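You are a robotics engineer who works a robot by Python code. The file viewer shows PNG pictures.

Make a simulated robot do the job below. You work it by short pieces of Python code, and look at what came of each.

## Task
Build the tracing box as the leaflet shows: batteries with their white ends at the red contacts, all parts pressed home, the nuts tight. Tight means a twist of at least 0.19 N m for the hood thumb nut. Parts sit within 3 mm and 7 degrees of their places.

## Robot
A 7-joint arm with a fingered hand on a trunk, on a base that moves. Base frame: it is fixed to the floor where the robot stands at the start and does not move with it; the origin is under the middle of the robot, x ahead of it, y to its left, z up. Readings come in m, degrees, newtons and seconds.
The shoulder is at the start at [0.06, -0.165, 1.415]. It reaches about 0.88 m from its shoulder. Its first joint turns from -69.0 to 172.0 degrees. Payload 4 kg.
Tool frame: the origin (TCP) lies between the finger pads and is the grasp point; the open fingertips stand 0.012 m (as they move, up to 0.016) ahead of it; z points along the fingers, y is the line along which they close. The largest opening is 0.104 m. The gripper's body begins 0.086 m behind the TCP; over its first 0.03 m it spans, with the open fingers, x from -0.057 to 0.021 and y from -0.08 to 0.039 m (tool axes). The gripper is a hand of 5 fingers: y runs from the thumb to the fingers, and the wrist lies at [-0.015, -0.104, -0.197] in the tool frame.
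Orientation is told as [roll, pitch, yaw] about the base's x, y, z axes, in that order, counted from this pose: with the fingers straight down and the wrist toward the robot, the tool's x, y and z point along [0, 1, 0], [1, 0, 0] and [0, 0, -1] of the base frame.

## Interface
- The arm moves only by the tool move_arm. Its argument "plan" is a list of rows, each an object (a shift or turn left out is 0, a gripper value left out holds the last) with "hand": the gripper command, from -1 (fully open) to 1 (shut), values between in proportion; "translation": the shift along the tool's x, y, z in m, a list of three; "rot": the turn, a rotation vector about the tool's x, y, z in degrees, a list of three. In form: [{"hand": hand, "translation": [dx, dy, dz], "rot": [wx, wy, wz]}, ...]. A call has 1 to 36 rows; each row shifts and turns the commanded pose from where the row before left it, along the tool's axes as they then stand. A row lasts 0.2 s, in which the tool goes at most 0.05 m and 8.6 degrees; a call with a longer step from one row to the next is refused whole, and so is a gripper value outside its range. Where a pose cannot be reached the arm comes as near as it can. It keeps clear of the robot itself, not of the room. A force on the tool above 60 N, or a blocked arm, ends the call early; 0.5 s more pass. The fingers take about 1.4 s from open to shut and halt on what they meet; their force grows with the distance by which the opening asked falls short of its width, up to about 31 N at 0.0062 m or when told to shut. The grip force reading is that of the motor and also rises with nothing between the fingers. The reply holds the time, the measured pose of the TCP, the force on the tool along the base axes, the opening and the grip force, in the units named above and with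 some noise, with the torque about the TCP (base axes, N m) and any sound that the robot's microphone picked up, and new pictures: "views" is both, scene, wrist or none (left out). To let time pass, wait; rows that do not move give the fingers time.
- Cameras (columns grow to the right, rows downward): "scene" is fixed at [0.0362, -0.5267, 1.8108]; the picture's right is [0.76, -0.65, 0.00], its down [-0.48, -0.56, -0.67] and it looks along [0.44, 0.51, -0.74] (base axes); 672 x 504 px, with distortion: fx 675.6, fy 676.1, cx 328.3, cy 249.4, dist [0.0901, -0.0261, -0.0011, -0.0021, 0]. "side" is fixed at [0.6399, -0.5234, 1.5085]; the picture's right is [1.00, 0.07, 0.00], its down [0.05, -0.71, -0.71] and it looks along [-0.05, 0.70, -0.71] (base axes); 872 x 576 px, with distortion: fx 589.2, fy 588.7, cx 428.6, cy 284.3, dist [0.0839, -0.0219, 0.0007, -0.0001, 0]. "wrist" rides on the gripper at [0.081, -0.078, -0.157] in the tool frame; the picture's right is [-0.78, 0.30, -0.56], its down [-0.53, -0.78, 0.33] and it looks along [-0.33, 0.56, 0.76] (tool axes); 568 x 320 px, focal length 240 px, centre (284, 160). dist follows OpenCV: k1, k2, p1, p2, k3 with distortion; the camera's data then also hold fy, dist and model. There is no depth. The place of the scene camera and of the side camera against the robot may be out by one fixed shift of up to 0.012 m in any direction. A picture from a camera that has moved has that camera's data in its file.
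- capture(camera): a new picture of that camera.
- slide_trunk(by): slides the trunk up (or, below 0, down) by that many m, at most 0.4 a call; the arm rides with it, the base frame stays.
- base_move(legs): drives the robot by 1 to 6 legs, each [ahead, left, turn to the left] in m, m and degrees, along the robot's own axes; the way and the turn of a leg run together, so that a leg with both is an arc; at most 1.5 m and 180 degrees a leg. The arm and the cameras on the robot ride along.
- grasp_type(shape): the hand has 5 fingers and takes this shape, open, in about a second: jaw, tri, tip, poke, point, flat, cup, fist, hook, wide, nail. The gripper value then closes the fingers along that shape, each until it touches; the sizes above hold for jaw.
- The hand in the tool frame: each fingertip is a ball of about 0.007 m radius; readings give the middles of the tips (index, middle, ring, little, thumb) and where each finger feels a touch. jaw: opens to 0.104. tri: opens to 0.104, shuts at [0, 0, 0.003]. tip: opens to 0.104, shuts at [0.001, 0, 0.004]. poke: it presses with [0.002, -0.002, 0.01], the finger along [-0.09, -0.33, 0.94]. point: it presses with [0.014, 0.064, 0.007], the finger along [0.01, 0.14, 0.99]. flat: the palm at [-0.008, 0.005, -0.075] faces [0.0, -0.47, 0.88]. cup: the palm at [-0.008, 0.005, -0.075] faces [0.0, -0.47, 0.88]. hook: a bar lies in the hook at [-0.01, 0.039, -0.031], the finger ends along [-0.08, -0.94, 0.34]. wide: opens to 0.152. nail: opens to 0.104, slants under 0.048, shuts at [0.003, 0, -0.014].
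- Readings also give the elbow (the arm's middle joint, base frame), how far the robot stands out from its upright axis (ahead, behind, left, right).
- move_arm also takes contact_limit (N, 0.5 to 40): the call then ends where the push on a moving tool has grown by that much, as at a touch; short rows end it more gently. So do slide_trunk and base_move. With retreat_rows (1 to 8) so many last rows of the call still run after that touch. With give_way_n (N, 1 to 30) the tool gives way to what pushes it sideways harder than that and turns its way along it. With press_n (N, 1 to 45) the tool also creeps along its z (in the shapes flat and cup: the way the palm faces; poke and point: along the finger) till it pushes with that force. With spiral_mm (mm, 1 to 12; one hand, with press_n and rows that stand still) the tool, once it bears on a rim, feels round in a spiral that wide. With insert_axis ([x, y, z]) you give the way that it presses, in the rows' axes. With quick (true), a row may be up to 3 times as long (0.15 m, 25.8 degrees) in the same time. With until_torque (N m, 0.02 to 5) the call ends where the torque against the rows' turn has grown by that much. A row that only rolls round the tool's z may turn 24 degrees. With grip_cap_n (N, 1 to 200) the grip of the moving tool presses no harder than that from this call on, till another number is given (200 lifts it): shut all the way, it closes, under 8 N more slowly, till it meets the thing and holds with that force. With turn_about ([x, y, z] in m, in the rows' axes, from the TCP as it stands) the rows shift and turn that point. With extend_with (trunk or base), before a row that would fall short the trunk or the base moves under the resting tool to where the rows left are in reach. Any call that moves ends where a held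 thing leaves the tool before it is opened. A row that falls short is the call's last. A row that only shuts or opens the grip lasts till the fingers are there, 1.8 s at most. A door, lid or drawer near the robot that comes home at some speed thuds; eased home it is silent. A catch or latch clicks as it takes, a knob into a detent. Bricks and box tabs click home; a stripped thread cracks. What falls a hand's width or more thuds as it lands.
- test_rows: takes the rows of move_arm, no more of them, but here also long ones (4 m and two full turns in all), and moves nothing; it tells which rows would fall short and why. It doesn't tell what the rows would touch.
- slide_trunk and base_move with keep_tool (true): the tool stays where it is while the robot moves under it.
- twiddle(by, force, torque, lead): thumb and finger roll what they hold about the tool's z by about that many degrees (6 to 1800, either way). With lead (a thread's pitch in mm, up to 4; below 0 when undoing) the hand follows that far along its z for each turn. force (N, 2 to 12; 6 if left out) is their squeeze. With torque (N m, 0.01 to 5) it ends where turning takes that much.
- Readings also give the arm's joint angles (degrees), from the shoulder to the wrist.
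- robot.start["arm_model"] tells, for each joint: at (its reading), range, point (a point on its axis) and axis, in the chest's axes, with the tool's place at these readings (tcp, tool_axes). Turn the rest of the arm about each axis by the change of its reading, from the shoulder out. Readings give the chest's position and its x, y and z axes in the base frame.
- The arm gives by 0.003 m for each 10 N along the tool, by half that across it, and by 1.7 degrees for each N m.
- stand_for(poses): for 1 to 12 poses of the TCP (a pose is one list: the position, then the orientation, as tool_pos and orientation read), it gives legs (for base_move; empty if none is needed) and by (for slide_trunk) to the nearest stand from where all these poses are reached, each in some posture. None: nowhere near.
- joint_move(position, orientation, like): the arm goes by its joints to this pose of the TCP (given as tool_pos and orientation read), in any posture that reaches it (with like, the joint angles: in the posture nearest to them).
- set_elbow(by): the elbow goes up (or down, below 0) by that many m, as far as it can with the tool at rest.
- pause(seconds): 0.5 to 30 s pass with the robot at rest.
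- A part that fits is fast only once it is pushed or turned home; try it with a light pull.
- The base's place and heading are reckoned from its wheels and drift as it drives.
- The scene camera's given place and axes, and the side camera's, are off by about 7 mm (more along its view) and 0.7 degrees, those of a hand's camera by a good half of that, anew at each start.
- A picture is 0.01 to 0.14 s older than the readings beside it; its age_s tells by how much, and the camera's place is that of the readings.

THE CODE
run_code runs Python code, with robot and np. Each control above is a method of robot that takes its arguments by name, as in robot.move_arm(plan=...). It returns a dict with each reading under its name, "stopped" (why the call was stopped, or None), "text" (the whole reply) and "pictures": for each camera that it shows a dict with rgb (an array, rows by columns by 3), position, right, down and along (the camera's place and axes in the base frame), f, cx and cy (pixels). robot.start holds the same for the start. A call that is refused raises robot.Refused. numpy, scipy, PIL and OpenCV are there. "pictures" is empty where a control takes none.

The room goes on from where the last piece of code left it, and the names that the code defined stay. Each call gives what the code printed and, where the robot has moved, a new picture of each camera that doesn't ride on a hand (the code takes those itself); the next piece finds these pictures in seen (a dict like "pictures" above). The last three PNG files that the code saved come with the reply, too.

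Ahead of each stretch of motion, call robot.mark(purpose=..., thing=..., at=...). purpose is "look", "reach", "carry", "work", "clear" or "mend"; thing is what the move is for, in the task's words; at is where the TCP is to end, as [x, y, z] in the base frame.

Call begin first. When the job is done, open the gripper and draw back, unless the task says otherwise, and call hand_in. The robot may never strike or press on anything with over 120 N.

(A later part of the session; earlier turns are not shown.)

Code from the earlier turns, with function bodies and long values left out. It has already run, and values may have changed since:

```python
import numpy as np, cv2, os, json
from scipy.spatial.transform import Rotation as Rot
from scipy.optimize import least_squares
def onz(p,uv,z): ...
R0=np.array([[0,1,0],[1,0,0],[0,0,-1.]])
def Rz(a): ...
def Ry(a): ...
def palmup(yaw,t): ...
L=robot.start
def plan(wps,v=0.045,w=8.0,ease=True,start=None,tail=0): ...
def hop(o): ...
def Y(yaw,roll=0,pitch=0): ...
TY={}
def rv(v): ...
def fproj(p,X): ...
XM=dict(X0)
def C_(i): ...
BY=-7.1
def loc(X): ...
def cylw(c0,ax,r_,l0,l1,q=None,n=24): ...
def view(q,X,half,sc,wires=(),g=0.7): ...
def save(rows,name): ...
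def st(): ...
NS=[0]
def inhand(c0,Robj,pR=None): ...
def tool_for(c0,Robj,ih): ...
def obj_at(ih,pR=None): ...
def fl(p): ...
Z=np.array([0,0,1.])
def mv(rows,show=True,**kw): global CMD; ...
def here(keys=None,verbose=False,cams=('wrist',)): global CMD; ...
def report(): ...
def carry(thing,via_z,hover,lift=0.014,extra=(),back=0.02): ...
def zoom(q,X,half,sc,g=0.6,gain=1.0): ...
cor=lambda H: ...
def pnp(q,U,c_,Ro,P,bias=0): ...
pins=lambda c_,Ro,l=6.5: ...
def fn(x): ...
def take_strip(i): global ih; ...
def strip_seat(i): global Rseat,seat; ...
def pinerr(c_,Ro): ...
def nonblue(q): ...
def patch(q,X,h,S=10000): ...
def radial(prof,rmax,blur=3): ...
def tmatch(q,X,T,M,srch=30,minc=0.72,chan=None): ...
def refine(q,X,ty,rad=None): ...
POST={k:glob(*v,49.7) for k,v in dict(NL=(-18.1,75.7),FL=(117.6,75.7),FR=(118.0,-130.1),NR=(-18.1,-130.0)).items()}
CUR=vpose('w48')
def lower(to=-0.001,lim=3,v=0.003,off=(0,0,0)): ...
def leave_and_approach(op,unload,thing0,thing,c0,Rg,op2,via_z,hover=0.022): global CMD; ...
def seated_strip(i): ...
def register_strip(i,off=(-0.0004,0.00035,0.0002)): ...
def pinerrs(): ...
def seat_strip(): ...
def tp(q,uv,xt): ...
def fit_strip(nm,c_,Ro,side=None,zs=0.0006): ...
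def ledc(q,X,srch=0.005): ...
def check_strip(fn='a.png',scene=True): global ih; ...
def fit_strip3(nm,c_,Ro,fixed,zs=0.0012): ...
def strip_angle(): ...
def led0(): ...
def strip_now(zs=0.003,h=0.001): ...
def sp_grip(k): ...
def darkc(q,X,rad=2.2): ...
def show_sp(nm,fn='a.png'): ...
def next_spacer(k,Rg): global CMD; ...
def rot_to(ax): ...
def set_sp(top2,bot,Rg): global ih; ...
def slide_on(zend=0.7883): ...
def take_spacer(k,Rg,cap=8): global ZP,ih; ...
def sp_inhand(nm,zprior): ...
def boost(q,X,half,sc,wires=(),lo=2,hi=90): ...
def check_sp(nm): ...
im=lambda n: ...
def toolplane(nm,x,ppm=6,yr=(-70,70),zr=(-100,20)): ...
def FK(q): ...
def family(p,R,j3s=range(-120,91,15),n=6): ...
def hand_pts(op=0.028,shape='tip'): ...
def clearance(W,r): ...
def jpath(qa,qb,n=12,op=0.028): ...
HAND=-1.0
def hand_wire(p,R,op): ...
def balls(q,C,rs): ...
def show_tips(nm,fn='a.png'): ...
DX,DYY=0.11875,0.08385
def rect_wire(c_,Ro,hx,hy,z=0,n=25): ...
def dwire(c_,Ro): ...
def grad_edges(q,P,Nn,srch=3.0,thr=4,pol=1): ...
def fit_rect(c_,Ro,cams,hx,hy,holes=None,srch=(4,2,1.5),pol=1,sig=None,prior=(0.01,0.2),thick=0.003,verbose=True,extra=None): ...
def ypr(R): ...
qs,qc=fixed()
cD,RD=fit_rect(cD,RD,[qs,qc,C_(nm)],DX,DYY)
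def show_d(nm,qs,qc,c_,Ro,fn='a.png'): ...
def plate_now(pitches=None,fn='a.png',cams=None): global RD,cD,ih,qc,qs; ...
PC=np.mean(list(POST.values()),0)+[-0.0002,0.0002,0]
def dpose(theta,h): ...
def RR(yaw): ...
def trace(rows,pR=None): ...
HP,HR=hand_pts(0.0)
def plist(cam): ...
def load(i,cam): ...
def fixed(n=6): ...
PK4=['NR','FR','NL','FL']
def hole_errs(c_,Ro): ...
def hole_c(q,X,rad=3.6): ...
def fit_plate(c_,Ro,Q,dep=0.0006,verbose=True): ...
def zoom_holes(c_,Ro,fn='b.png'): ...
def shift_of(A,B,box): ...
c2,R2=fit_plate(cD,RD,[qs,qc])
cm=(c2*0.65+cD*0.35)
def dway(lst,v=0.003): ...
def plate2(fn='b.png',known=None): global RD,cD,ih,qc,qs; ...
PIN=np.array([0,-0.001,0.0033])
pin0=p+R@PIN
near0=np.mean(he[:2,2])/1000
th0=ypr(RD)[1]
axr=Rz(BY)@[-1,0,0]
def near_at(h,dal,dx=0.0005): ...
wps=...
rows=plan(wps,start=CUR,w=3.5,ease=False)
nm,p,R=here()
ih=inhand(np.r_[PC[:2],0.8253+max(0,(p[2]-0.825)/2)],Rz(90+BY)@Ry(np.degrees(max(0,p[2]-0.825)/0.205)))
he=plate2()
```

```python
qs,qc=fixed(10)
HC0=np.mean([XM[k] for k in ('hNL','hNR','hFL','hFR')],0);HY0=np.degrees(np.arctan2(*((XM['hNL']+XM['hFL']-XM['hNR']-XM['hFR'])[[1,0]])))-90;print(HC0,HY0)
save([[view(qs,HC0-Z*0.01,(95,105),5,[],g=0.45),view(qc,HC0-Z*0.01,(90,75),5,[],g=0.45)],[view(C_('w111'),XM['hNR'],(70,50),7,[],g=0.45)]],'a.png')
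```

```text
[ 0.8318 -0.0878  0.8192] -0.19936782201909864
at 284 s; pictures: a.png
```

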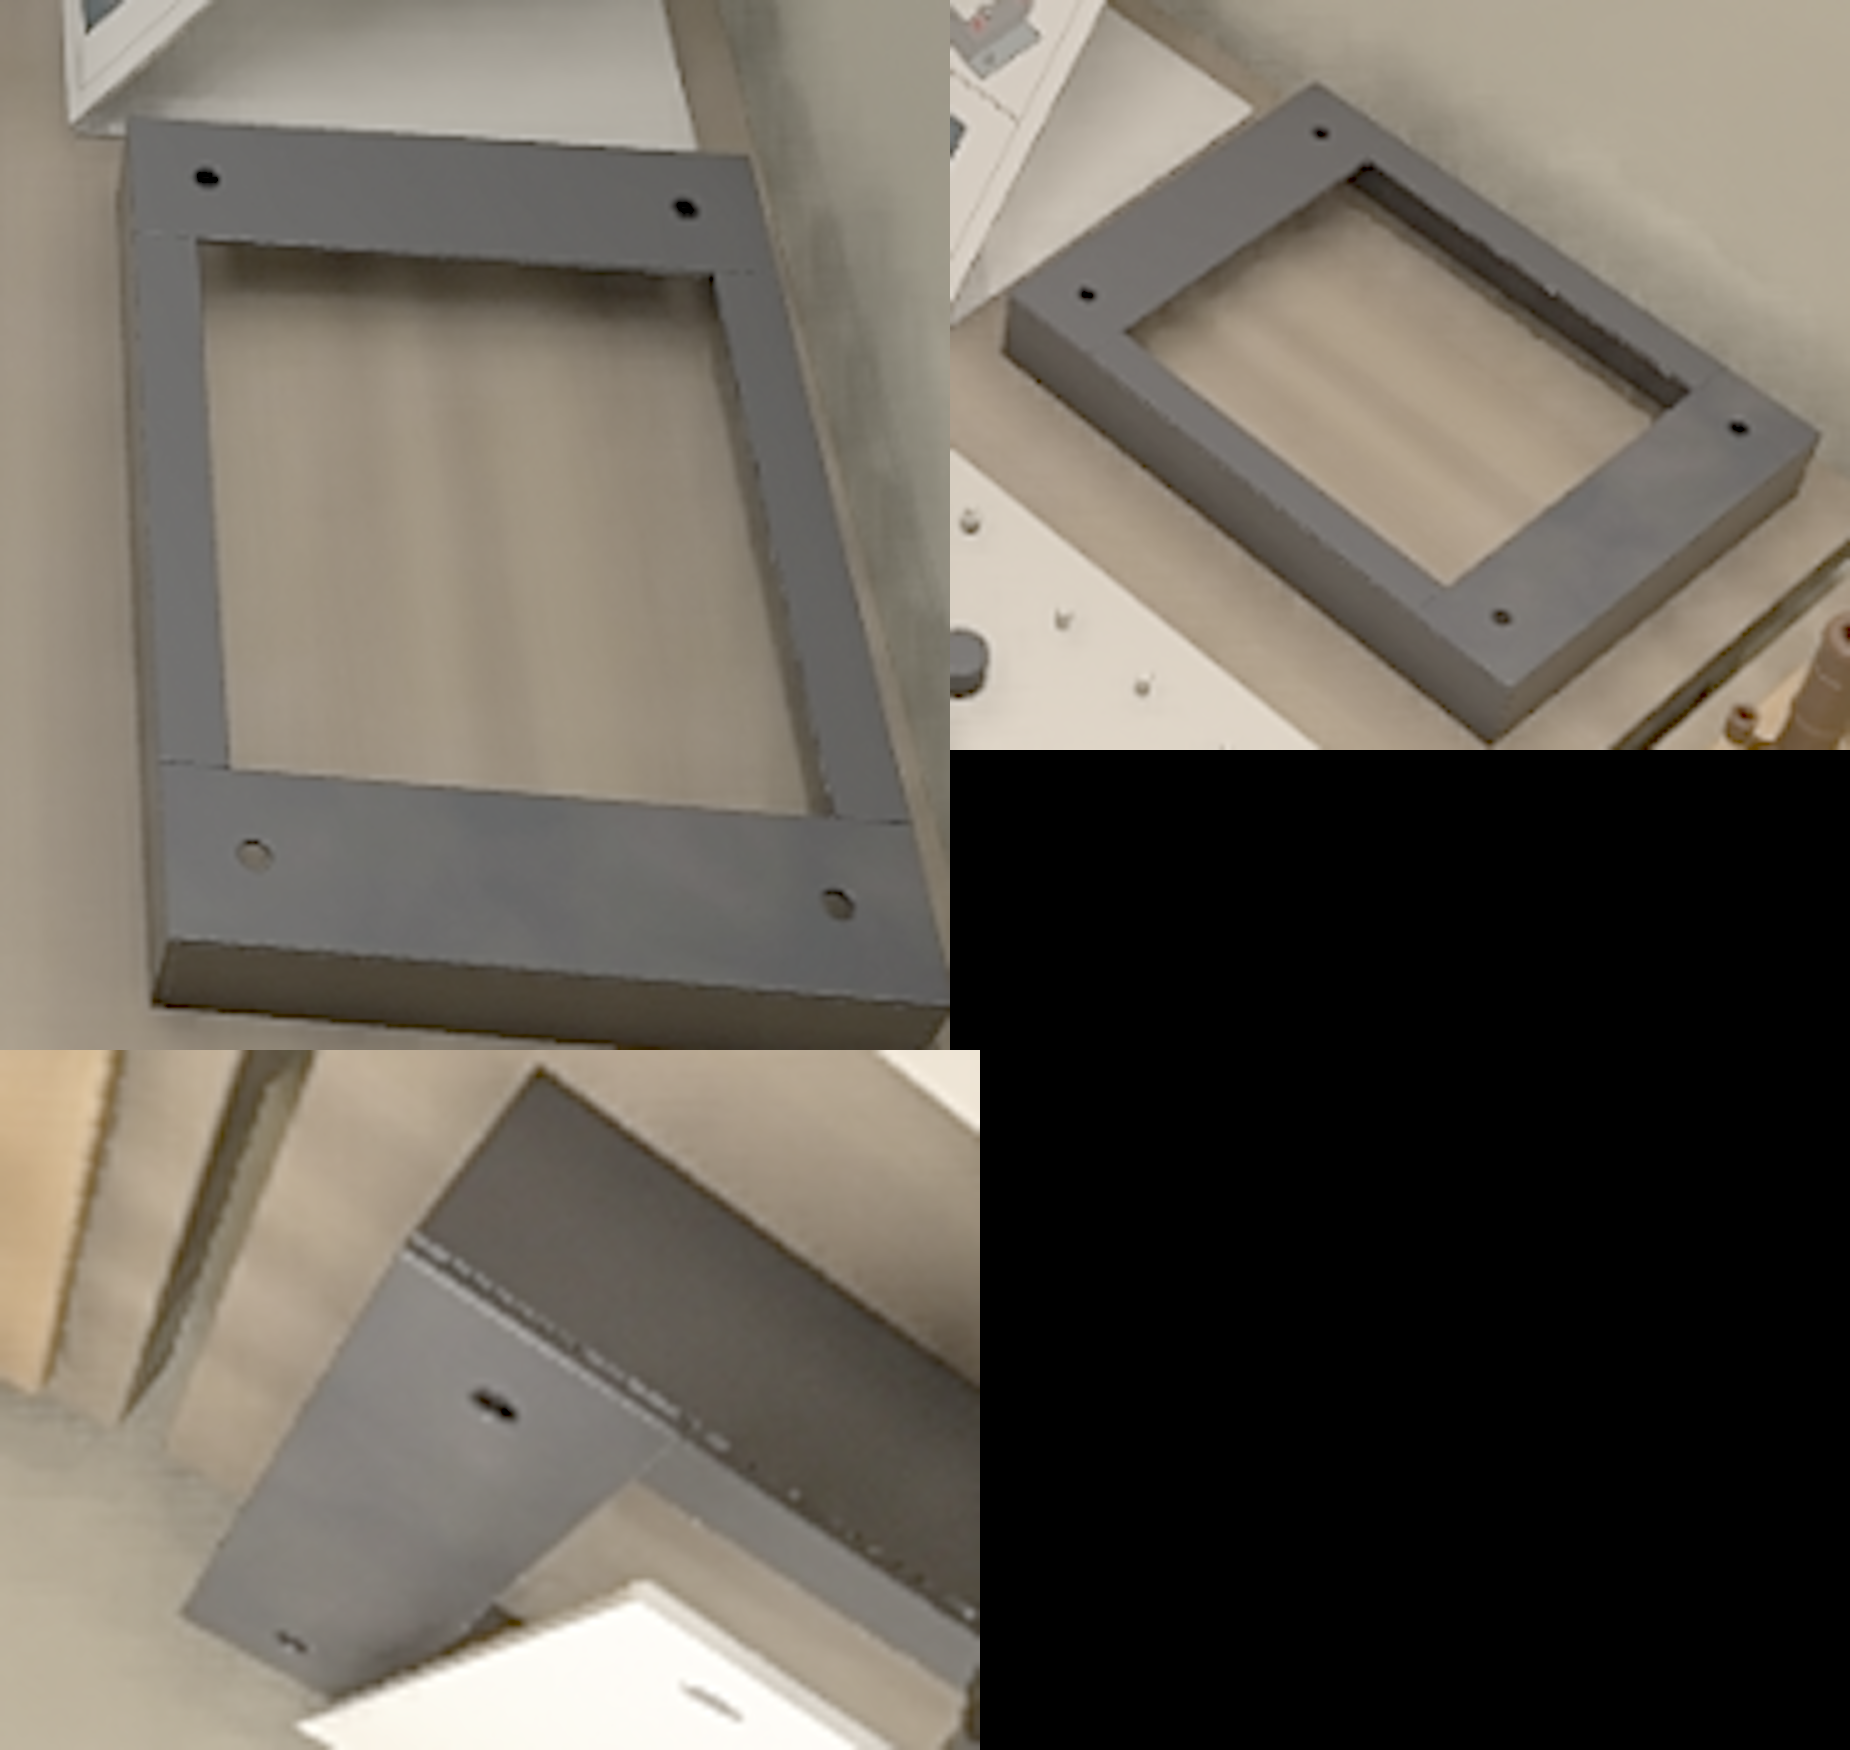

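```python
def edge_line(q,c_,Ro,axis,val,z,half,srch=3,n=30):
    t=np.linspace(-half,half,n);P=np.zeros((n,3));P[:,axis]=val;P[:,1-axis]=t;P[:,2]=z;nn=np.eye(3)[axis];tg=np.eye(3)[1-axis]
    g=grad_edges(q,P@Ro.T+c_,(Ro@nn,Ro@tg),srch,pol=0,thr=3)
    if len(g)<5: return None
    Xs=np.array([Ro.T@(onz(q,a[1],c_[2]+z)-c_) for a in g]);return round(np.median(Xs[:,axis])*1000,2),round(np.std(Xs[:,axis])*1000,2),len(g)
RH0=Rz(HY0)
for q in (qs,qc):
    print(q['cam'])
    for lab,ax,val,z,half in [('out x+',0,0.0885,0,0.11),('out y+',1,0.1235,0,0.08),('out x- top',0,-0.0885,0,0.11),('out y- top',1,-0.1235,0,0.08),('out x- bot',0,-0.0885,-0.036,0.11),('out y- bot',1,-0.1235,-0.036,0.08),('win x-',0,-0.071,0,0.07),('win x+',0,0.071,0,0.07),('win y-',1,-0.08,0,0.06),('win y+',1,0.08,0,0.06)]:
        print('  ',lab,edge_line(q,HC0,RH0,ax,val,z,half))
p,R=CUR;by=Rz(BY)@[0,-1,0]
R1=rv(axr*np.radians(4))@R;p1=p+Z*0.002
HG=HC0+RH0@[-0.0797,0.005,0]
wps=[(p1+by*0.022+Z*0.002,R1,None,0.008),(p1+by*0.045+Z*0.025,R1,None,0.02),(np.array([0.60,0.08,0.89]),rv(Rot.from_matrix(Y(0)@R1.T).as_rotvec()*0.5)@R1,hop(0.036),0.04),(np.r_[HG[:2]-[0.02,-0.02],0.875],Y(0),None,0.04),(np.r_[HG[:2],0.845],Y(0),None,0.015)]
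HAND_=HAND;HAND=hop(0.02);rows=plan(wps,start=(p1,R1),tail=1);HAND=HAND_;print(len(rows))
HP2,HR2=hand_pts(0.03)
for p_,R_ in trace(rows,(p1,R1))[::2]: print(np.round(p_*1000).astype(int),clearance(HP2@R_.T+p_,HR2))
print(robot.test_rows(plan=rows)['text'],L['joint angles'])
```

```text
side
   out x+ (np.float64(90.31), np.float64(0.5), 30)
   out y+ (np.float64(125.41), np.float64(0.42), 30)
   out x- top (np.float64(-90.13), np.float64(1.43), 16)
   out y- top (np.float64(-123.8), np.float64(0.37), 30)
   out x- bot (np.float64(-89.26), np.float64(0.59), 30)
   out y- bot (np.float64(-124.56), np.float64(0.36), 30)
   win x- (np.float64(-71.0), np.float64(0.53), 30)
   win x+ (np.float64(72.91), np.float64(2.57), 8)
   win y- (np.float64(-80.08), np.float64(0.37), 30)
   win y+ (np.float64(81.11), np.float64(0.7), 30)
scene
   out x+ (np.float64(90.43), np.float64(0.56), 30)
   out y+ (np.float64(128.69), np.float64(1.49), 30)
   out x- top (np.float64(-89.36), np.float64(0.48), 30)
   out y- top (np.float64(-123.27), np.float64(0.96), 29)
   out x- bot (np.float64(-90.23), np.float64(0.49), 30)
   out y- bot (np.float64(-124.2), np.float64(0.36), 30)
   win x- (np.float64(-71.29), np.float64(0.36), 30)
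   win x+ (np.float64(71.0), np.float64(0.65), 30)
   win y- (np.float64(-80.0), np.float64(0.23), 30)
   win y+ (np.float64(81.93), np.float64(0.62), 30)
23
[622 216 827] [265 234  90 791]
[620 201 828] [280 236  93 792]
[616 175 852] [306 239 107 816]
[612 147 863] [332 243 110 830]
[607 120 874] [359 257 115 844]
[602  92 885] [382 280 121 859]
[622  56 887] [387 276 108 865]
[661  14 883] [404 237  89 865]
[699 -27 879] [429 198  92 864]
[734 -65 872] [460 164 111 861]
[749 -79 850] [474 149 122 839]
[752 -83 845] [478 146 124 834]
every row is in reach
fingertips at the last pose, as now bent (base frame): [[0.76, -0.077, 0.822], [0.759, -0.094, 0.82], [0.76, -0.11, 0.823], [0.769, -0.126, 0.836], [0.746, -0.083, 0.822]] [21.2, 22.1, -45.9, 83.4, 51.7, -65.1, 126.5]
at 284 s; pictures: scene, side
```

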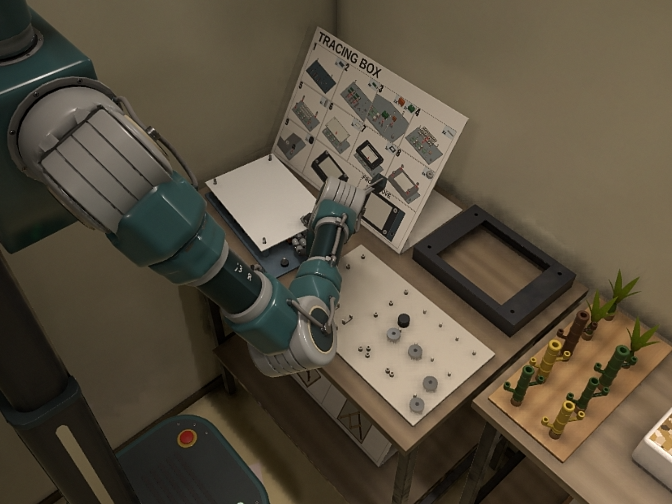

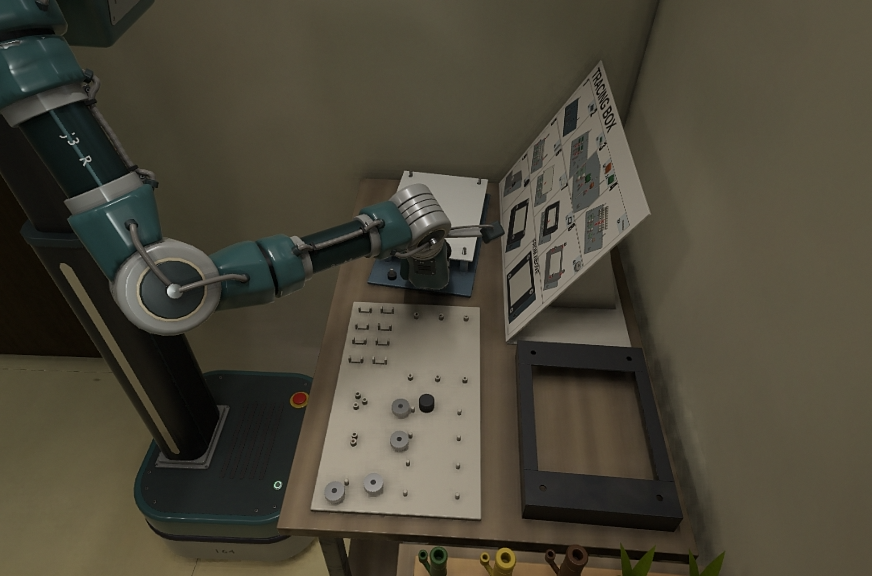

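```python
for k in list(TY):
    if k[0]=='B': TY.pop(k)
HX,HYY,WX,WY,HH=0.0897,0.1246,0.0712,0.0805,0.036
p,R=CUR;robot.mark(purpose='clear',thing='diffuser plate',at=fl(p1+by*0.045+Z*0.025))
CMD=None
rows=plan([(p1,R1,hop(0.02),0.01)],start=CUR,ease=False);rows[0]['hand']=hop(0.02);rows+=[{'hand':hop(0.02)}];HAND=hop(0.02)
rows+=plan([(p1+by*0.02+Z*0.002,R1,None,0.005)],start=(p1,R1),ease=False)
r=mv(rows,contact_limit=4);print(L['fingertips']);assert not r['stopped']
Rg=Y(HY0,0,-8);HG=HC0+RH0@[-(HX+WX)/2,0.005,0];HG[2]=0.8175
robot.mark(purpose='reach',thing='hood',at=fl(HG))
p2=p1+by*0.02+Z*0.002
wps=[(p1+by*0.045+Z*0.025,R1,None,0.02),(np.array([0.60,0.08,0.89]),rv(Rot.from_matrix(Rg@R1.T).as_rotvec()*0.5)@R1,hop(0.034),0.04),(np.r_[HG[:2]-[0.02,-0.02],0.872],Rg,None,0.04),(HG+Z*0.022,Rg,None,0.015)]
rows=plan(wps,start=(p2,R1),tail=1);t=robot.test_rows(plan=rows)['text'];print(t);assert 'every row' in t
mv(rows);print(L['joint angles']);nm,p,R=here();show_tips(nm)
qs,qc=fixed();cD,RD=fit_rect(np.r_[PC[:2],0.8253],Rz(90+BY),[qs,qc],DX,DYY,srch=(3,1.5));print(cD,ypr(RD));hole_errs(cD,RD);zoom_holes(cD,RD)
```

```text
time_s=286.1 | tool_p=[0.6187, 0.2002, 0.8293] | orient=[2.4, 60.6, -91.9] | wrist_=[0.5, -0.2, 0.1] | torque=[-0.01, -0.02, 0.0] | openin=0.02 | grippe=0.0 | stoppe=None
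   > joints allow a turn about the tool's z of: [100.0, -180.0]
[[0.0052, 0.0169, 0.0041], [-0.0113, 0.017, 0.0044], [-0.027, 0.0178, 0.0005], [-0.0429, 0.0206, -0.0115], [-0.0004, -0.0185, 0.0031]]
every row is in reach
fingertips at the last pose, as now bent (base frame): [[0.77, -0.077, 0.84], [0.77, -0.094, 0.841], [0.77, -0.11, 0.845], [0.77, -0.126, 0.857], [0.735, -0.084, 0.837]]
time_s=290.5 | tool_p=[0.751, -0.0831, 0.8419] | orient=[-0.2, -8.0, -0.2] | wrist_=[-0.3, 0.4, -0.3] | torque=[0.01, 0.03, 0.05] | openin=0.0331 | grippe=0.2 | stoppe=None
   > joints allow a turn about the tool's z of: [140.0, -20.0]
[37.3, 48.6, -66.7, 80.3, 17.3, -33.7, 60.0]
  w117 [2] at [750.4 -82.3 842. ] [-0.17 -7.99 -0.09] corr [-0.5 -0.2 -0.1]
    cmd reset
[[ 774.6  -76.5  841.4]
 [ 774.3  -92.9  841.7]
 [ 774.5 -110.3  845. ]
 [ 773.8 -125.3  857.8]
 [ 727.8  -82.1  834.8]]
  fit [-0.96 -0.48 -0.1 ] [-0.15 -0.03  0.1 ]  siy-:30/+0.01 siy+:30/+0.00 six-:24/+0.01 six+:30/-0.02 scy-:30/+0.00 scy+:5/+0.13 scx-:26/+0.07 scx+:29/-0.01
[0.6057 0.3285 0.8252] [-0.04  0.14 83.  ]
    NR [ -0.8  -0.5 -15.5]    FR [ -1.2  -0.1 -15.4]    NL [ -1.2  -0.7 -16.1]    FL [ -1.2  -0.4 -16. ]
at 291 s; pictures: scene, side, a.png, b.png
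```

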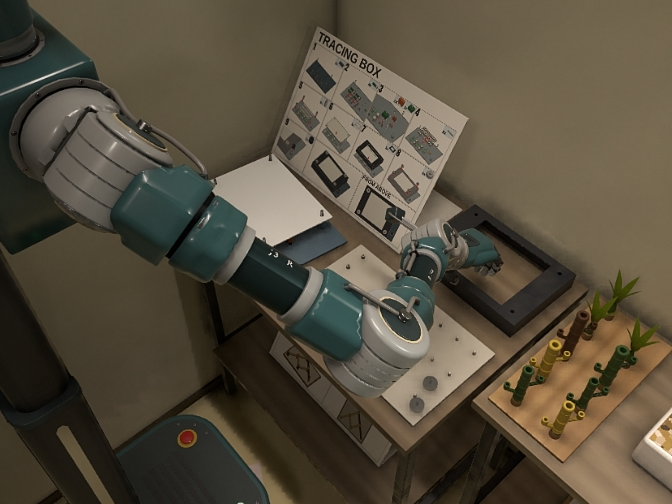

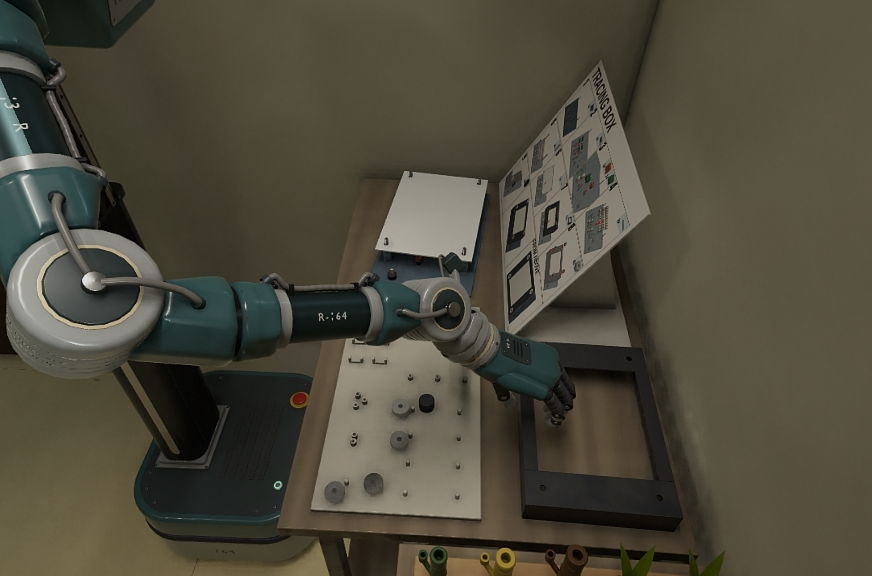

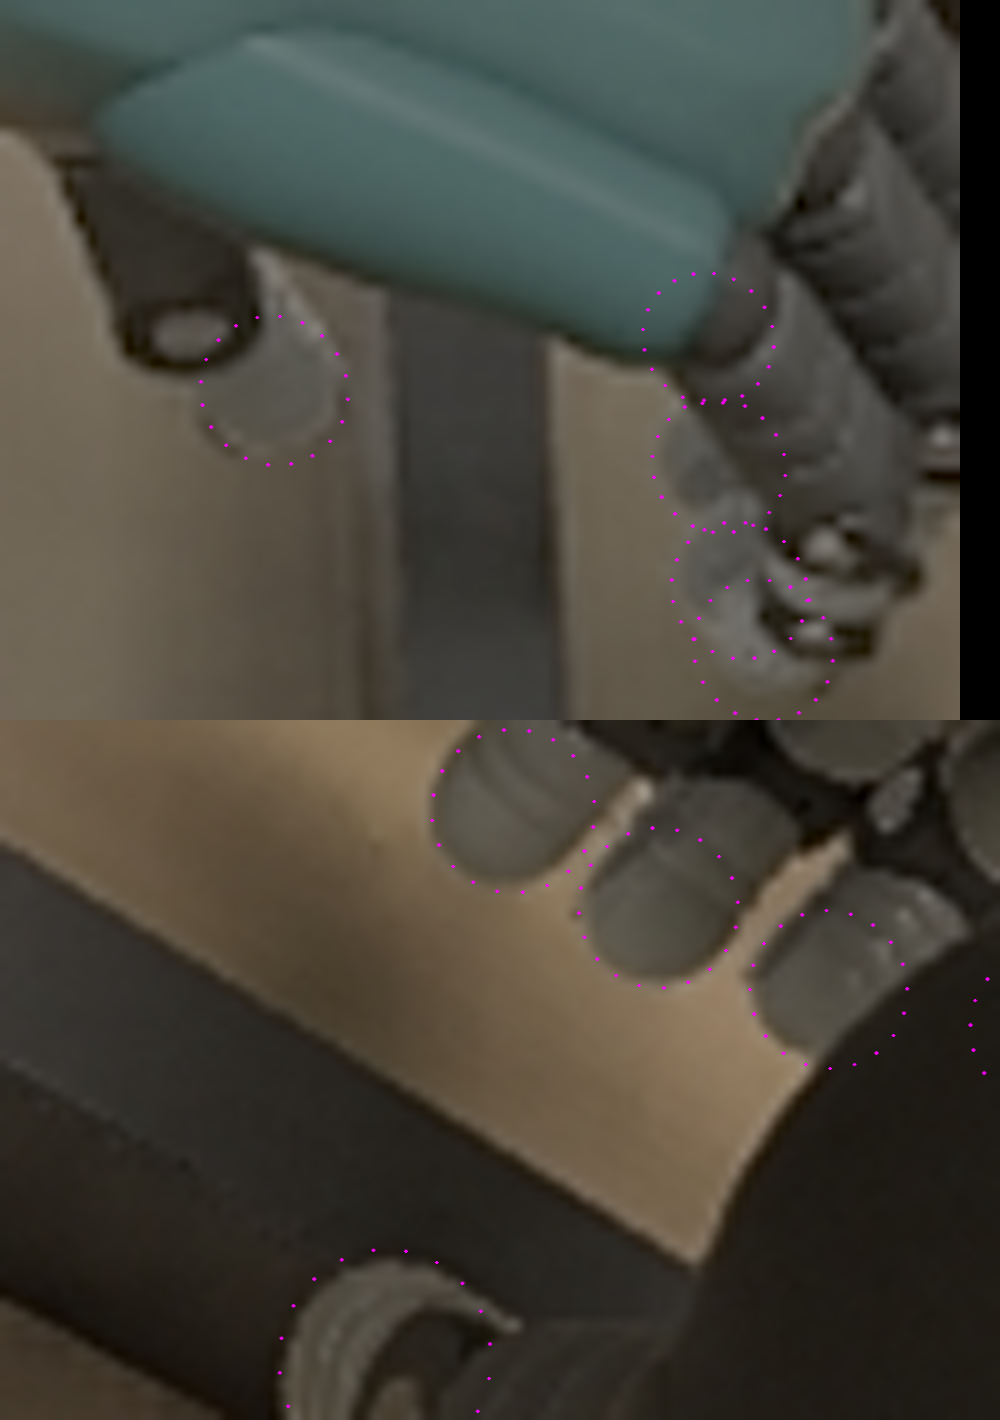

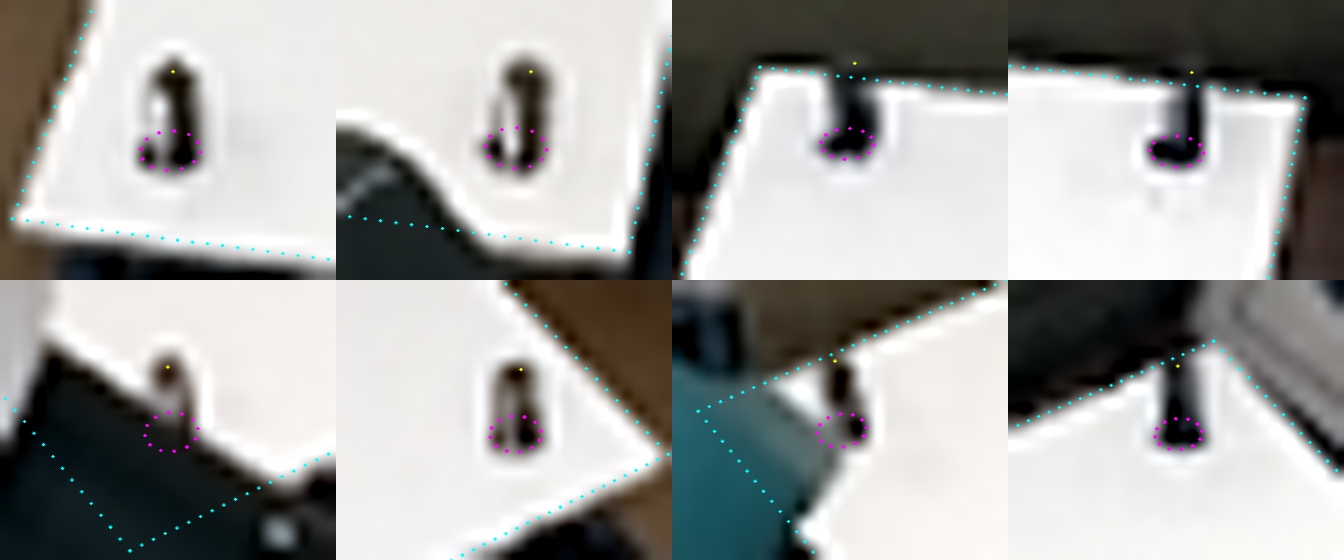

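```python
r=mv(plan([(HG,Rg,None,0.005)],start=CUR),contact_limit=4);assert not r['stopped']
nm,p,R=here();print((p-HG)*1000)
r=mv([{'hand':1.0}],grip_cap_n=28);print(L['fingertips'])
for k in ('hNL','hNR','hFL','hFR'): TY.pop(k,None)
nm,p,R=here()
HHO=np.array([[sx*0.06785,sy*0.10275,0] for sx,sy in ((-1,-1),(1,-1),(-1,1),(1,1))])
def hood_edges():
    E=[];t=np.linspace(-0.93,0.93,24)
    for hx,hy,z,kind in ((HX,HYY,0,'top'),(WX,WY,0,'win'),(HX,HYY,-HH,'bot')):
        sg=-1 if kind=='win' else 1
        for s in (-1,1):
            E.append((np.c_[t*hx,t*0+s*hy,t*0+z],np.array([0,s*sg,0.]),np.array([1.,0,0]),kind,f"y{s:+d}"))
            E.append((np.c_[t*0+s*hx,t*hy,t*0+z],np.array([s*sg,0,0.]),np.array([0,1.,0]),kind,f"x{s:+d}"))
    return E
HE=hood_edges()
def fit_hood(c_,Ro,Q,srch=(3,2,1.3),verbose=True,prior=(0.01,0.1),extra=None):
    x=np.zeros(6);po=lambda x:(c_+x[:3],rv(x[3:6])@Ro)
    for sr in srch:
        c2,R2=po(x);ob=[]
        for q in Q:
            for P,n,tg,kind,lab in HE:
                d_=R2.T@(q['position']-(c2+R2@P[12]));fac=d_@n/d_[2];w=1
                if kind=='top' and fac>-0.02:
                    if fac<0.25: continue
                    w=1.8
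                if kind=='bot' and fac<0.1: continue
                Pl=P
                if kind=='win' and fac>0: Pl=P-[0,0,0.0012];w=2
                g=grad_edges(q,Pl@R2.T+c2,(R2@n,R2@tg),sr,pol=0,thr=5)
                if len(g)>3: ob.append((q,Pl[[a[0] for a in g]],np.array([a[1] for a in g]),np.array([a[2] for a in g]),w*(1.5 if q['cam']=='wrist' else 1),kind+lab))
        def fn(x):
            c2,R2=po(x);return np.r_[np.concatenate([((fproj(q,P@R2.T+c2)-U)*N).sum(1)/(0.3*w) for q,P,U,N,w,_ in ob]),x[:3]/prior[0],x[3:]/prior[1],extra(c2,R2) if extra else []]
        r_=least_squares(fn,x,x_scale=0.001,loss='cauchy',f_scale=1.0);x=r_.x
    if verbose:
        i=0;s_=''
        for q,P,U,N,w,lab in ob: f=r_.fun[i:i+len(P)]*0.3*w;i+=len(P);s_+=f" {q['cam'][:2]}.{lab}:{(np.abs(f)<0.5).sum()}/{np.median(f):+.2f}"
        print('  hoodfit',np.round(x[:3]*1000,2),np.round(np.degrees(x[3:]),2),s_)
    return po(x)
def hwire(c_,Ro): return np.vstack([rect_wire(c_,Ro,HX,HYY),rect_wire(c_,Ro,WX,WY)]+[cylw(c_+Ro@h,Ro[:,2],0.0037,0,0,None,10) for h in HHO])
def show_h(nm,c_,Ro,fn='a.png'):
    W=[hwire(c_,Ro),rect_wire(c_,Ro,HX,HYY,-HH),np.array(list(POST.values()))]
    save([[view(C_(nm),c_,(284,160),2,W,g=0.55)],[view(qs,c_,(100,100),3,W,g=0.55),view(qc,c_,(90,80),3,W,g=0.55)]],fn)
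qs,qc=fixed();cH,RH=fit_hood(HC0,RH0,[qs,qc,C_(nm)]);print(cH,ypr(RH));ih=inhand(cH,RH);print('tcp in hood',RH.T@(p-cH)*1000);show_h(nm,cH,RH)
```

```text
time_s=292.2 | tool_p=[0.7531, -0.0824, 0.8176] | orient=[-0.2, -8.0, -0.2] | wrist_=[-0.5, -1.1, -0.4] | torque=[0.01, 0.0, 0.01] | openin=0.0331 | grippe=0.0 | stoppe=None
   > joints allow a turn about the tool's z of: [130.0, -20.0]
  w118 [2] at [752.9 -82.4 816.9] [-0.18 -8.04 -0.1 ] corr [-0.4 -0.3 -0.1]
    act-cmd [ 1.5  0.1 -0.6] [-0.18 -0.04  0.07]
[ 1.4701  0.1433 -0.638 ]
time_s=293.5 | tool_p=[0.7534, -0.0823, 0.8179] | orient=[-0.2, -8.0, -0.2] | wrist_=[0.5, -0.7, 0.8] | torque=[0.03, 0.01, 0.0] | openin=0.0116 | grippe=27.7 | stoppe=None
   > mean force: [0.39, 0.03, 0.47]
   > touch: [[0.0062, 0.0055, 0.0031], [-0.0111, 0.0056, 0.0032], -, -, [-0.0008, -0.0131, 0.0039]]
   > joints allow a turn about the tool's z of: [130.0, -20.0]
[[0.0059, 0.0103, 0.004], [-0.0106, 0.0099, 0.0041], [-0.0275, 0.0125, -0.0002], [-0.0431, 0.0079, -0.012], [0.0004, -0.0195, 0.0032]]
no marks
  w119 [0] at [753.4 -82.1 817.3] [-0.18 -8.04 -0.2 ] corr [0. 0. 0.]
    act-cmd [ 2.   0.4 -0.2] [-0.17 -0.04 -0.03]
  hoodfit [-1.5   0.11 -0.09] [-0.13 -0.38 -0.63]  si.topy-1:23/+0.32 si.topy+1:20/-0.33 si.topx+1:24/-0.06 si.winy-1:24/-0.06 si.winx-1:15/-0.13 si.winy+1:5/+0.58 si.winx+1:3/+0.91 si.boty-1:24/-0.23 si.botx-1:13/+0.06 sc.topy-1:16/+0.43 sc.topx-1:12/+0.27 sc.topy+1:8/-0.12 sc.topx+1:24/+0.07 sc.winy-1:24/-0.08 sc.winx-1:12/+0.07 sc.winy+1:9/+0.24 sc.winx+1:24/+0.13 sc.boty-1:24/+0.04 sc.botx-1:16/-0.35 wr.topx-1:14/+0.28 wr.topy+1:0/+0.89 wr.topx+1:0/+1.09 wr.winy-1:3/-0.59 wr.winx-1:0/+0.77 wr.winy+1:24/-0.18 wr.winx+1:13/-0.09 wr.botx-1:1/-1.12
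[ 0.8303 -0.0877  0.8191] [-0.13 -0.38 -0.83]
tcp in hood [-77.005    4.4763  -1.2675]
at 294 s; pictures: scene, side, a.png
```

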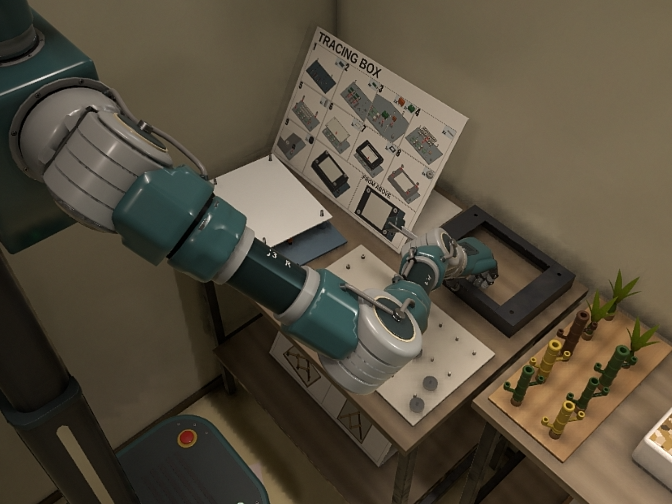

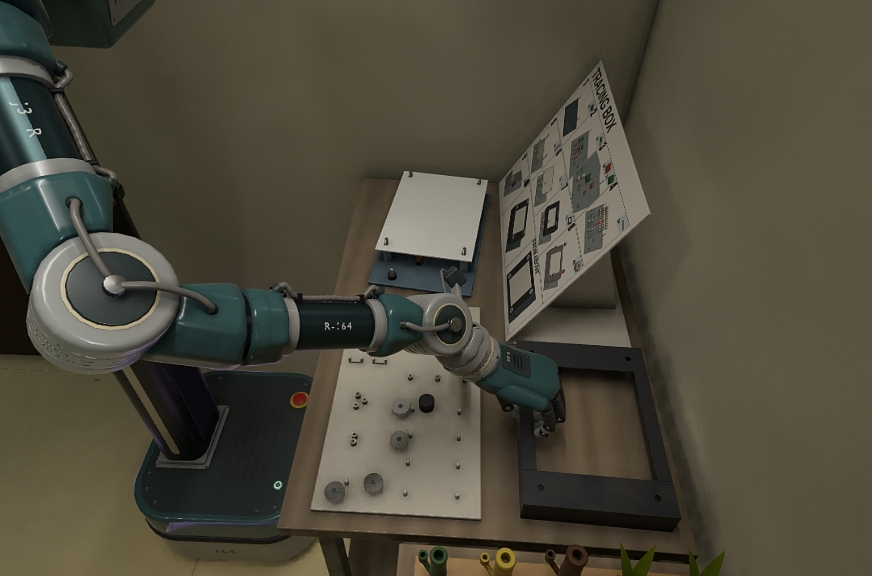

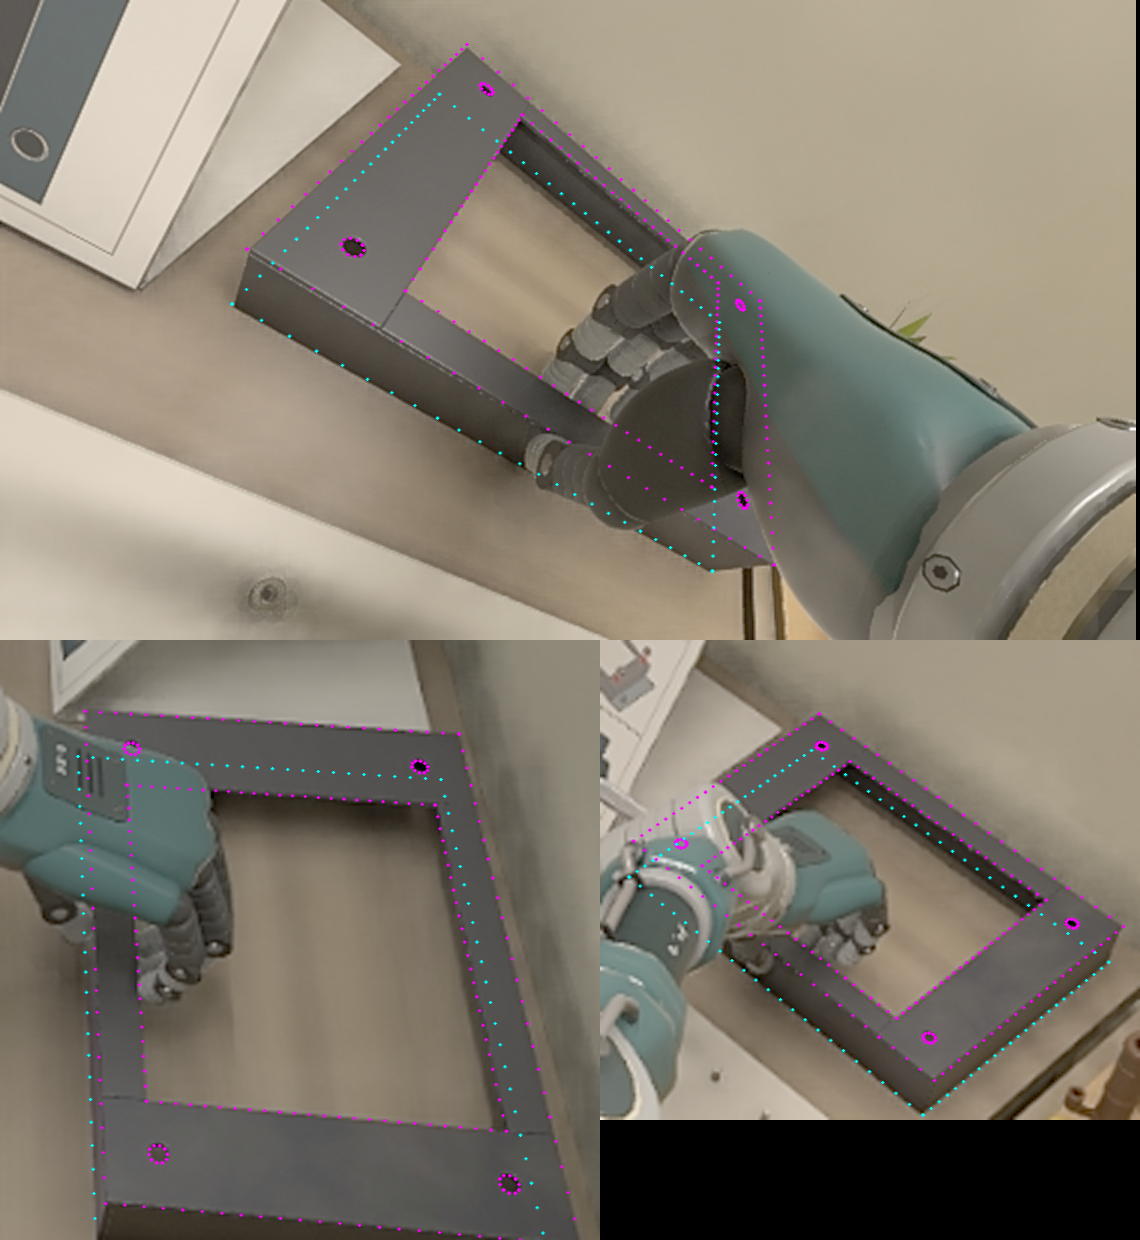

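```python
def hpose(h,pitch=0):
    """hood with the underside of its top h above the post tips"""
    return PC+Z*(h+0.0027)+np.array([-0.0002,0,0]),Rz(BY)@Ry(pitch)
pT,RtT=tool_for(*hpose(-0.004),ih);robot.mark(purpose='carry',thing='hood',at=fl(pT))
p,R=CUR
mv(plan([(p+[-0.002,0,0.008],R,None,0.004),(p+[-0.008,0,0.022],R,None,0.008)],start=CUR,ease=False,tail=2));print(L['fingertips']);nm,p,R=here()
def hood_now(srch=(5,3,1.5),fn='a.png',cams='scw',pitches=None):
    global ih,cH,RH,qs,qc
    nm=f'w{NS[0]}';qs,qc=fixed();p,R=CUR;c0,R0_=obj_at(ih);Q=[{'s':qs,'c':qc,'w':C_(nm)}[k] for k in cams]
    cH,RH=fit_hood(c0,R0_,Q,srch);ih=inhand(cH,RH);print('  hood',np.round(cH*1000,1),ypr(RH),' tcp in hood',np.round(RH.T@(p-cH)*1000,1),'rel',ypr(RH.T@R@R0.T))
    show_h(nm,cH,RH,fn)
    out=np.array([Rz(BY).T@(cH+RH@(h-[0,0,0.0027])-POST[k])*1000 for h,k in zip(HHO,PK4)])
    if np.abs(out[:,:2]).max()<30: print('   ',[(k,np.round(e_,1).tolist()) for k,e_ in zip(PK4,out)])
    return out
hood_now()
```

```text
time_s=295.6 | tool_p=[0.7462, -0.0832, 0.8388] | orient=[-0.2, -7.8, -0.2] | wrist_=[0.1, 0.4, -1.7] | torque=[0.0, 0.14, 0.03] | openin=0.0071 | grippe=28.4 | stoppe=None
   > mean force: [-0.04, 0.11, -2.14]
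   > touch: [[0.0083, 0.0083, 0.0015], [-0.0096, 0.0073, 0.0003], [-0.027, 0.0058, 0.0004], -, [0.0011, -0.0107, 0.0031]]
   > joints allow a turn about the tool's z of: [140.0, -20.0]
[[0.008, 0.0093, 0.0051], [-0.01, 0.0102, 0.0036], [-0.0278, 0.0094, -0.0002], [-0.0421, 0.0058, -0.0113], [0.0011, -0.0148, 0.0015]]
no marks
  w120 [0] at [745.7 -82.4 839.4] [-0.18 -7.77 -0.21] corr [0. 0. 0.]
    act-cmd [ 2.3  0.1 -0.1] [-0.17  0.23 -0.03]
  hoodfit [-2.04 -3.62  2.5 ] [ 1.87  1.35 -2.12]  si.topy-1:12/+0.46 si.topy+1:11/-0.30 si.winy-1:23/-0.17 si.winx-1:2/-1.35 si.winy+1:8/+0.55 si.winx+1:3/-0.56 si.boty-1:15/-0.42 sc.topy-1:23/+0.35 sc.topx-1:9/-0.30 sc.topy+1:9/-0.31 sc.winy-1:23/+0.01 sc.winx-1:11/+0.27 sc.winy+1:3/+1.15 sc.winx+1:0/-0.96 sc.boty-1:24/-0.12 sc.botx-1:4/+0.58 wr.topx-1:3/+0.48 wr.topy+1:12/+0.54 wr.topx+1:10/+0.19 wr.winy-1:1/-0.87 wr.winx-1:3/-0.64 wr.winy+1:6/+0.04 wr.botx-1:10/+0.07
  hood [820.6 -91.7 843.3] [ 1.7   1.31 -2.93]  tcp in hood [-75.2   5.2  -5.8] rel [-1.96 -8.99  3.  ]
at 296 s; pictures: scene, side, a.png
```

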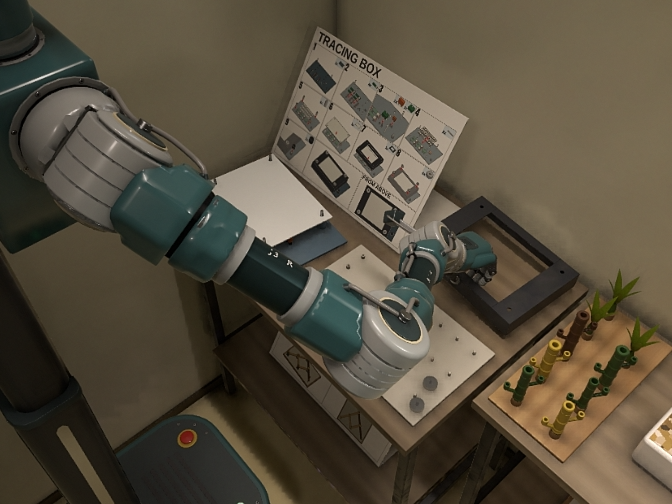

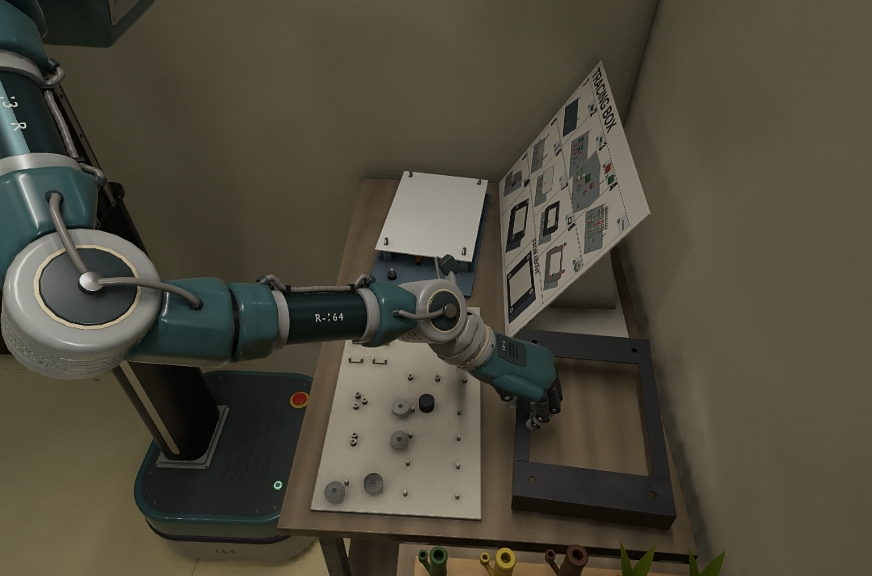

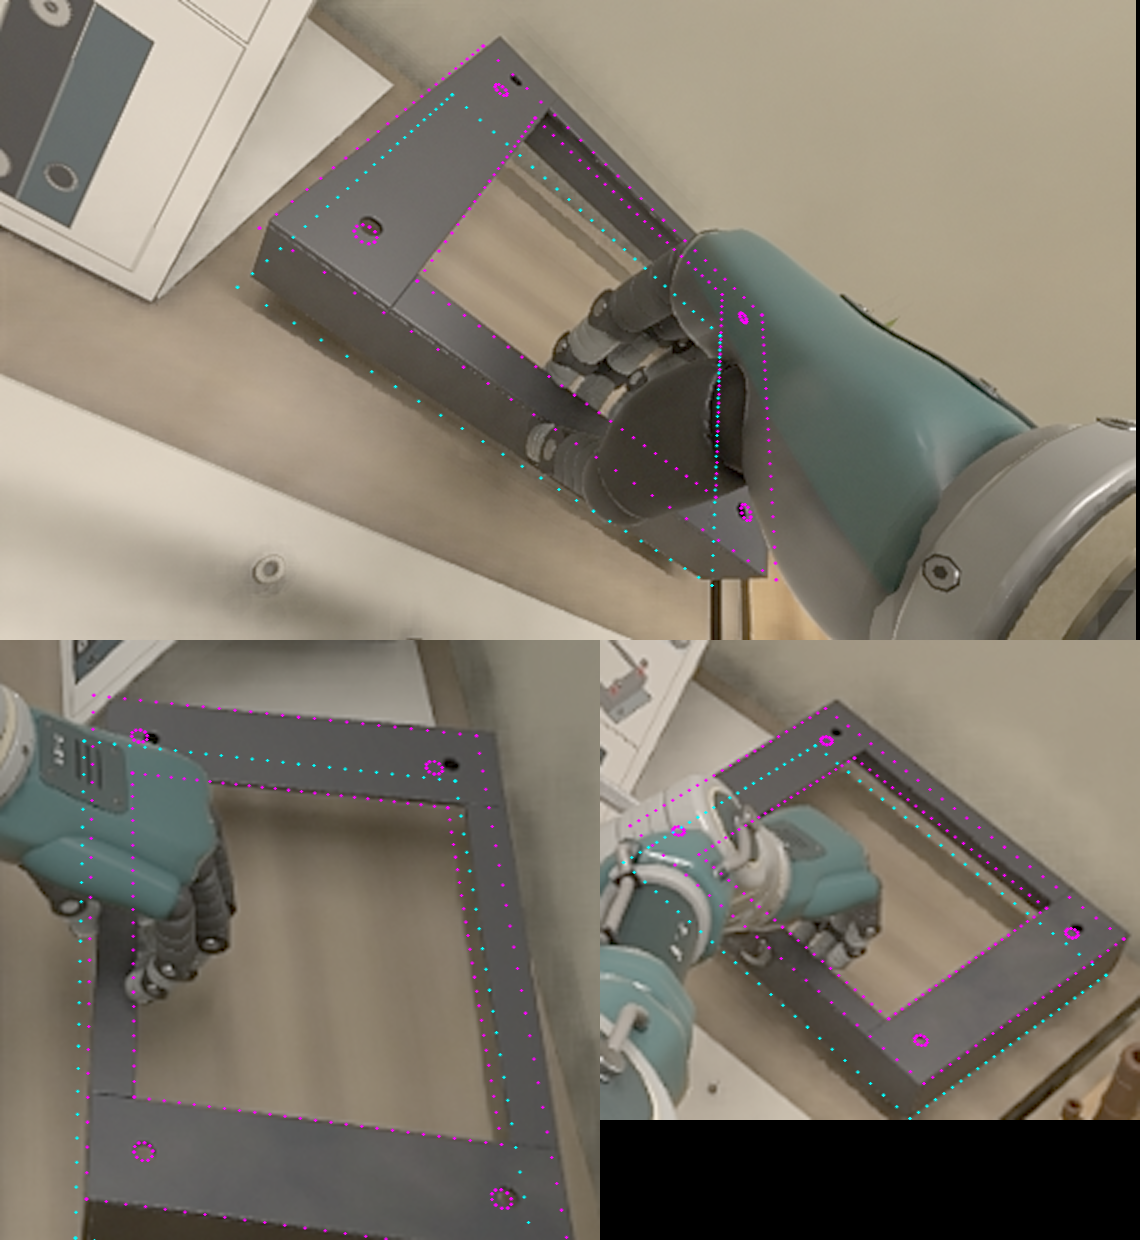

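```python
def crop_uv(q,X,half,sc,pt):
    u,v=np.round(fproj(q,X)[0]).astype(int);H_,W_=q['rgb'].shape[:2];hx,hy=half
    u=int(np.clip(u,hx,W_-hx));v=int(np.clip(v,hy,H_-hy));return np.array([u-hx+(pt[0]+0.5)/sc-0.5,v-hy+(pt[1]+0.5)/sc-0.5])
qw=C_(nm)
obs=[(qw,2,np.array([371,227])/2-0.25),(qw,3,np.array([516,80])/2-0.25),(qw,0,np.array([742,510])/2-0.25)]
obs+=[(qs,i,crop_uv(qs,cH,(100,100),3,(x,y-640))) for i,x,y in ((2,152,738),(3,450,764),(0,145,1152),(1,507,1197))]
obs+=[(qc,i,crop_uv(qc,cH,(90,80),3,(x-600,y-640))) for i,x,y in ((3,836,732),(1,1077,929),(0,920,1042))]
def pnp(obs,c_,Ro,M):
    r_=least_squares(lambda x:np.concatenate([fproj(q,c_+x[:3]+rv(x[3:])@Ro@M[i])[0]-uv for q,i,uv in obs]),np.zeros(6),x_scale=0.001);print(np.round(r_.fun,1));return c_+r_.x[:3],rv(r_.x[3:])@Ro
cH,RH=pnp(obs,cH,RH,HHO);ih=inhand(cH,RH);hood_now(srch=(2,1.3))
p,R=CUR;ft=(np.array(L['fingertips'])@R.T+p-cH)@RH;print(np.round(ft*1000,1))
```

```text
[-0.  -0.2 -0.3 -0.  -0.2  0.4 -0.6  0.   0.1  0.  -0.4  0.1  0.5  0.3  0.2 -0.1  0.5 -0.3 -0.  -0.4]
  hoodfit [-0.13  0.29 -0.62] [-0.12 -0.34 -0.21]  si.topy-1:16/+0.42 si.topy+1:21/-0.19 si.topx+1:23/-0.17 si.winy-1:24/+0.05 si.winx-1:9/+0.07 si.winy+1:15/-0.21 si.winx+1:6/+0.95 si.boty-1:19/-0.44 sc.topy-1:23/+0.43 sc.topx-1:11/+0.32 sc.topy+1:16/-0.14 sc.topx+1:24/+0.16 sc.winy-1:23/-0.07 sc.winx-1:16/+0.16 sc.winy+1:3/+0.92 sc.winx+1:21/+0.30 sc.boty-1:24/-0.07 sc.botx-1:7/-0.25 wr.topx-1:0/+1.07 wr.topy+1:24/+0.17 wr.topx+1:16/-0.06 wr.winy-1:1/-0.35 wr.winx-1:14/-0.09 wr.winy+1:23/+0.07 wr.winx+1:3/+0.91 wr.botx-1:10/-0.48
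  hood [823.4 -92.7 845.2] [ 1.65 -2.67 -4.59]  tcp in hood [-78.5   4.   -2.3] rel [-1.62 -4.98  4.51]
[[-69.4  12.6  -6.8]
 [-67.2  -5.3  -4.7]
 [-67.  -23.   -0.5]
 [-70.5 -37.3  10.7]
 [-93.1   3.9  -5.1]]
at 296 s; pictures: a.png
```

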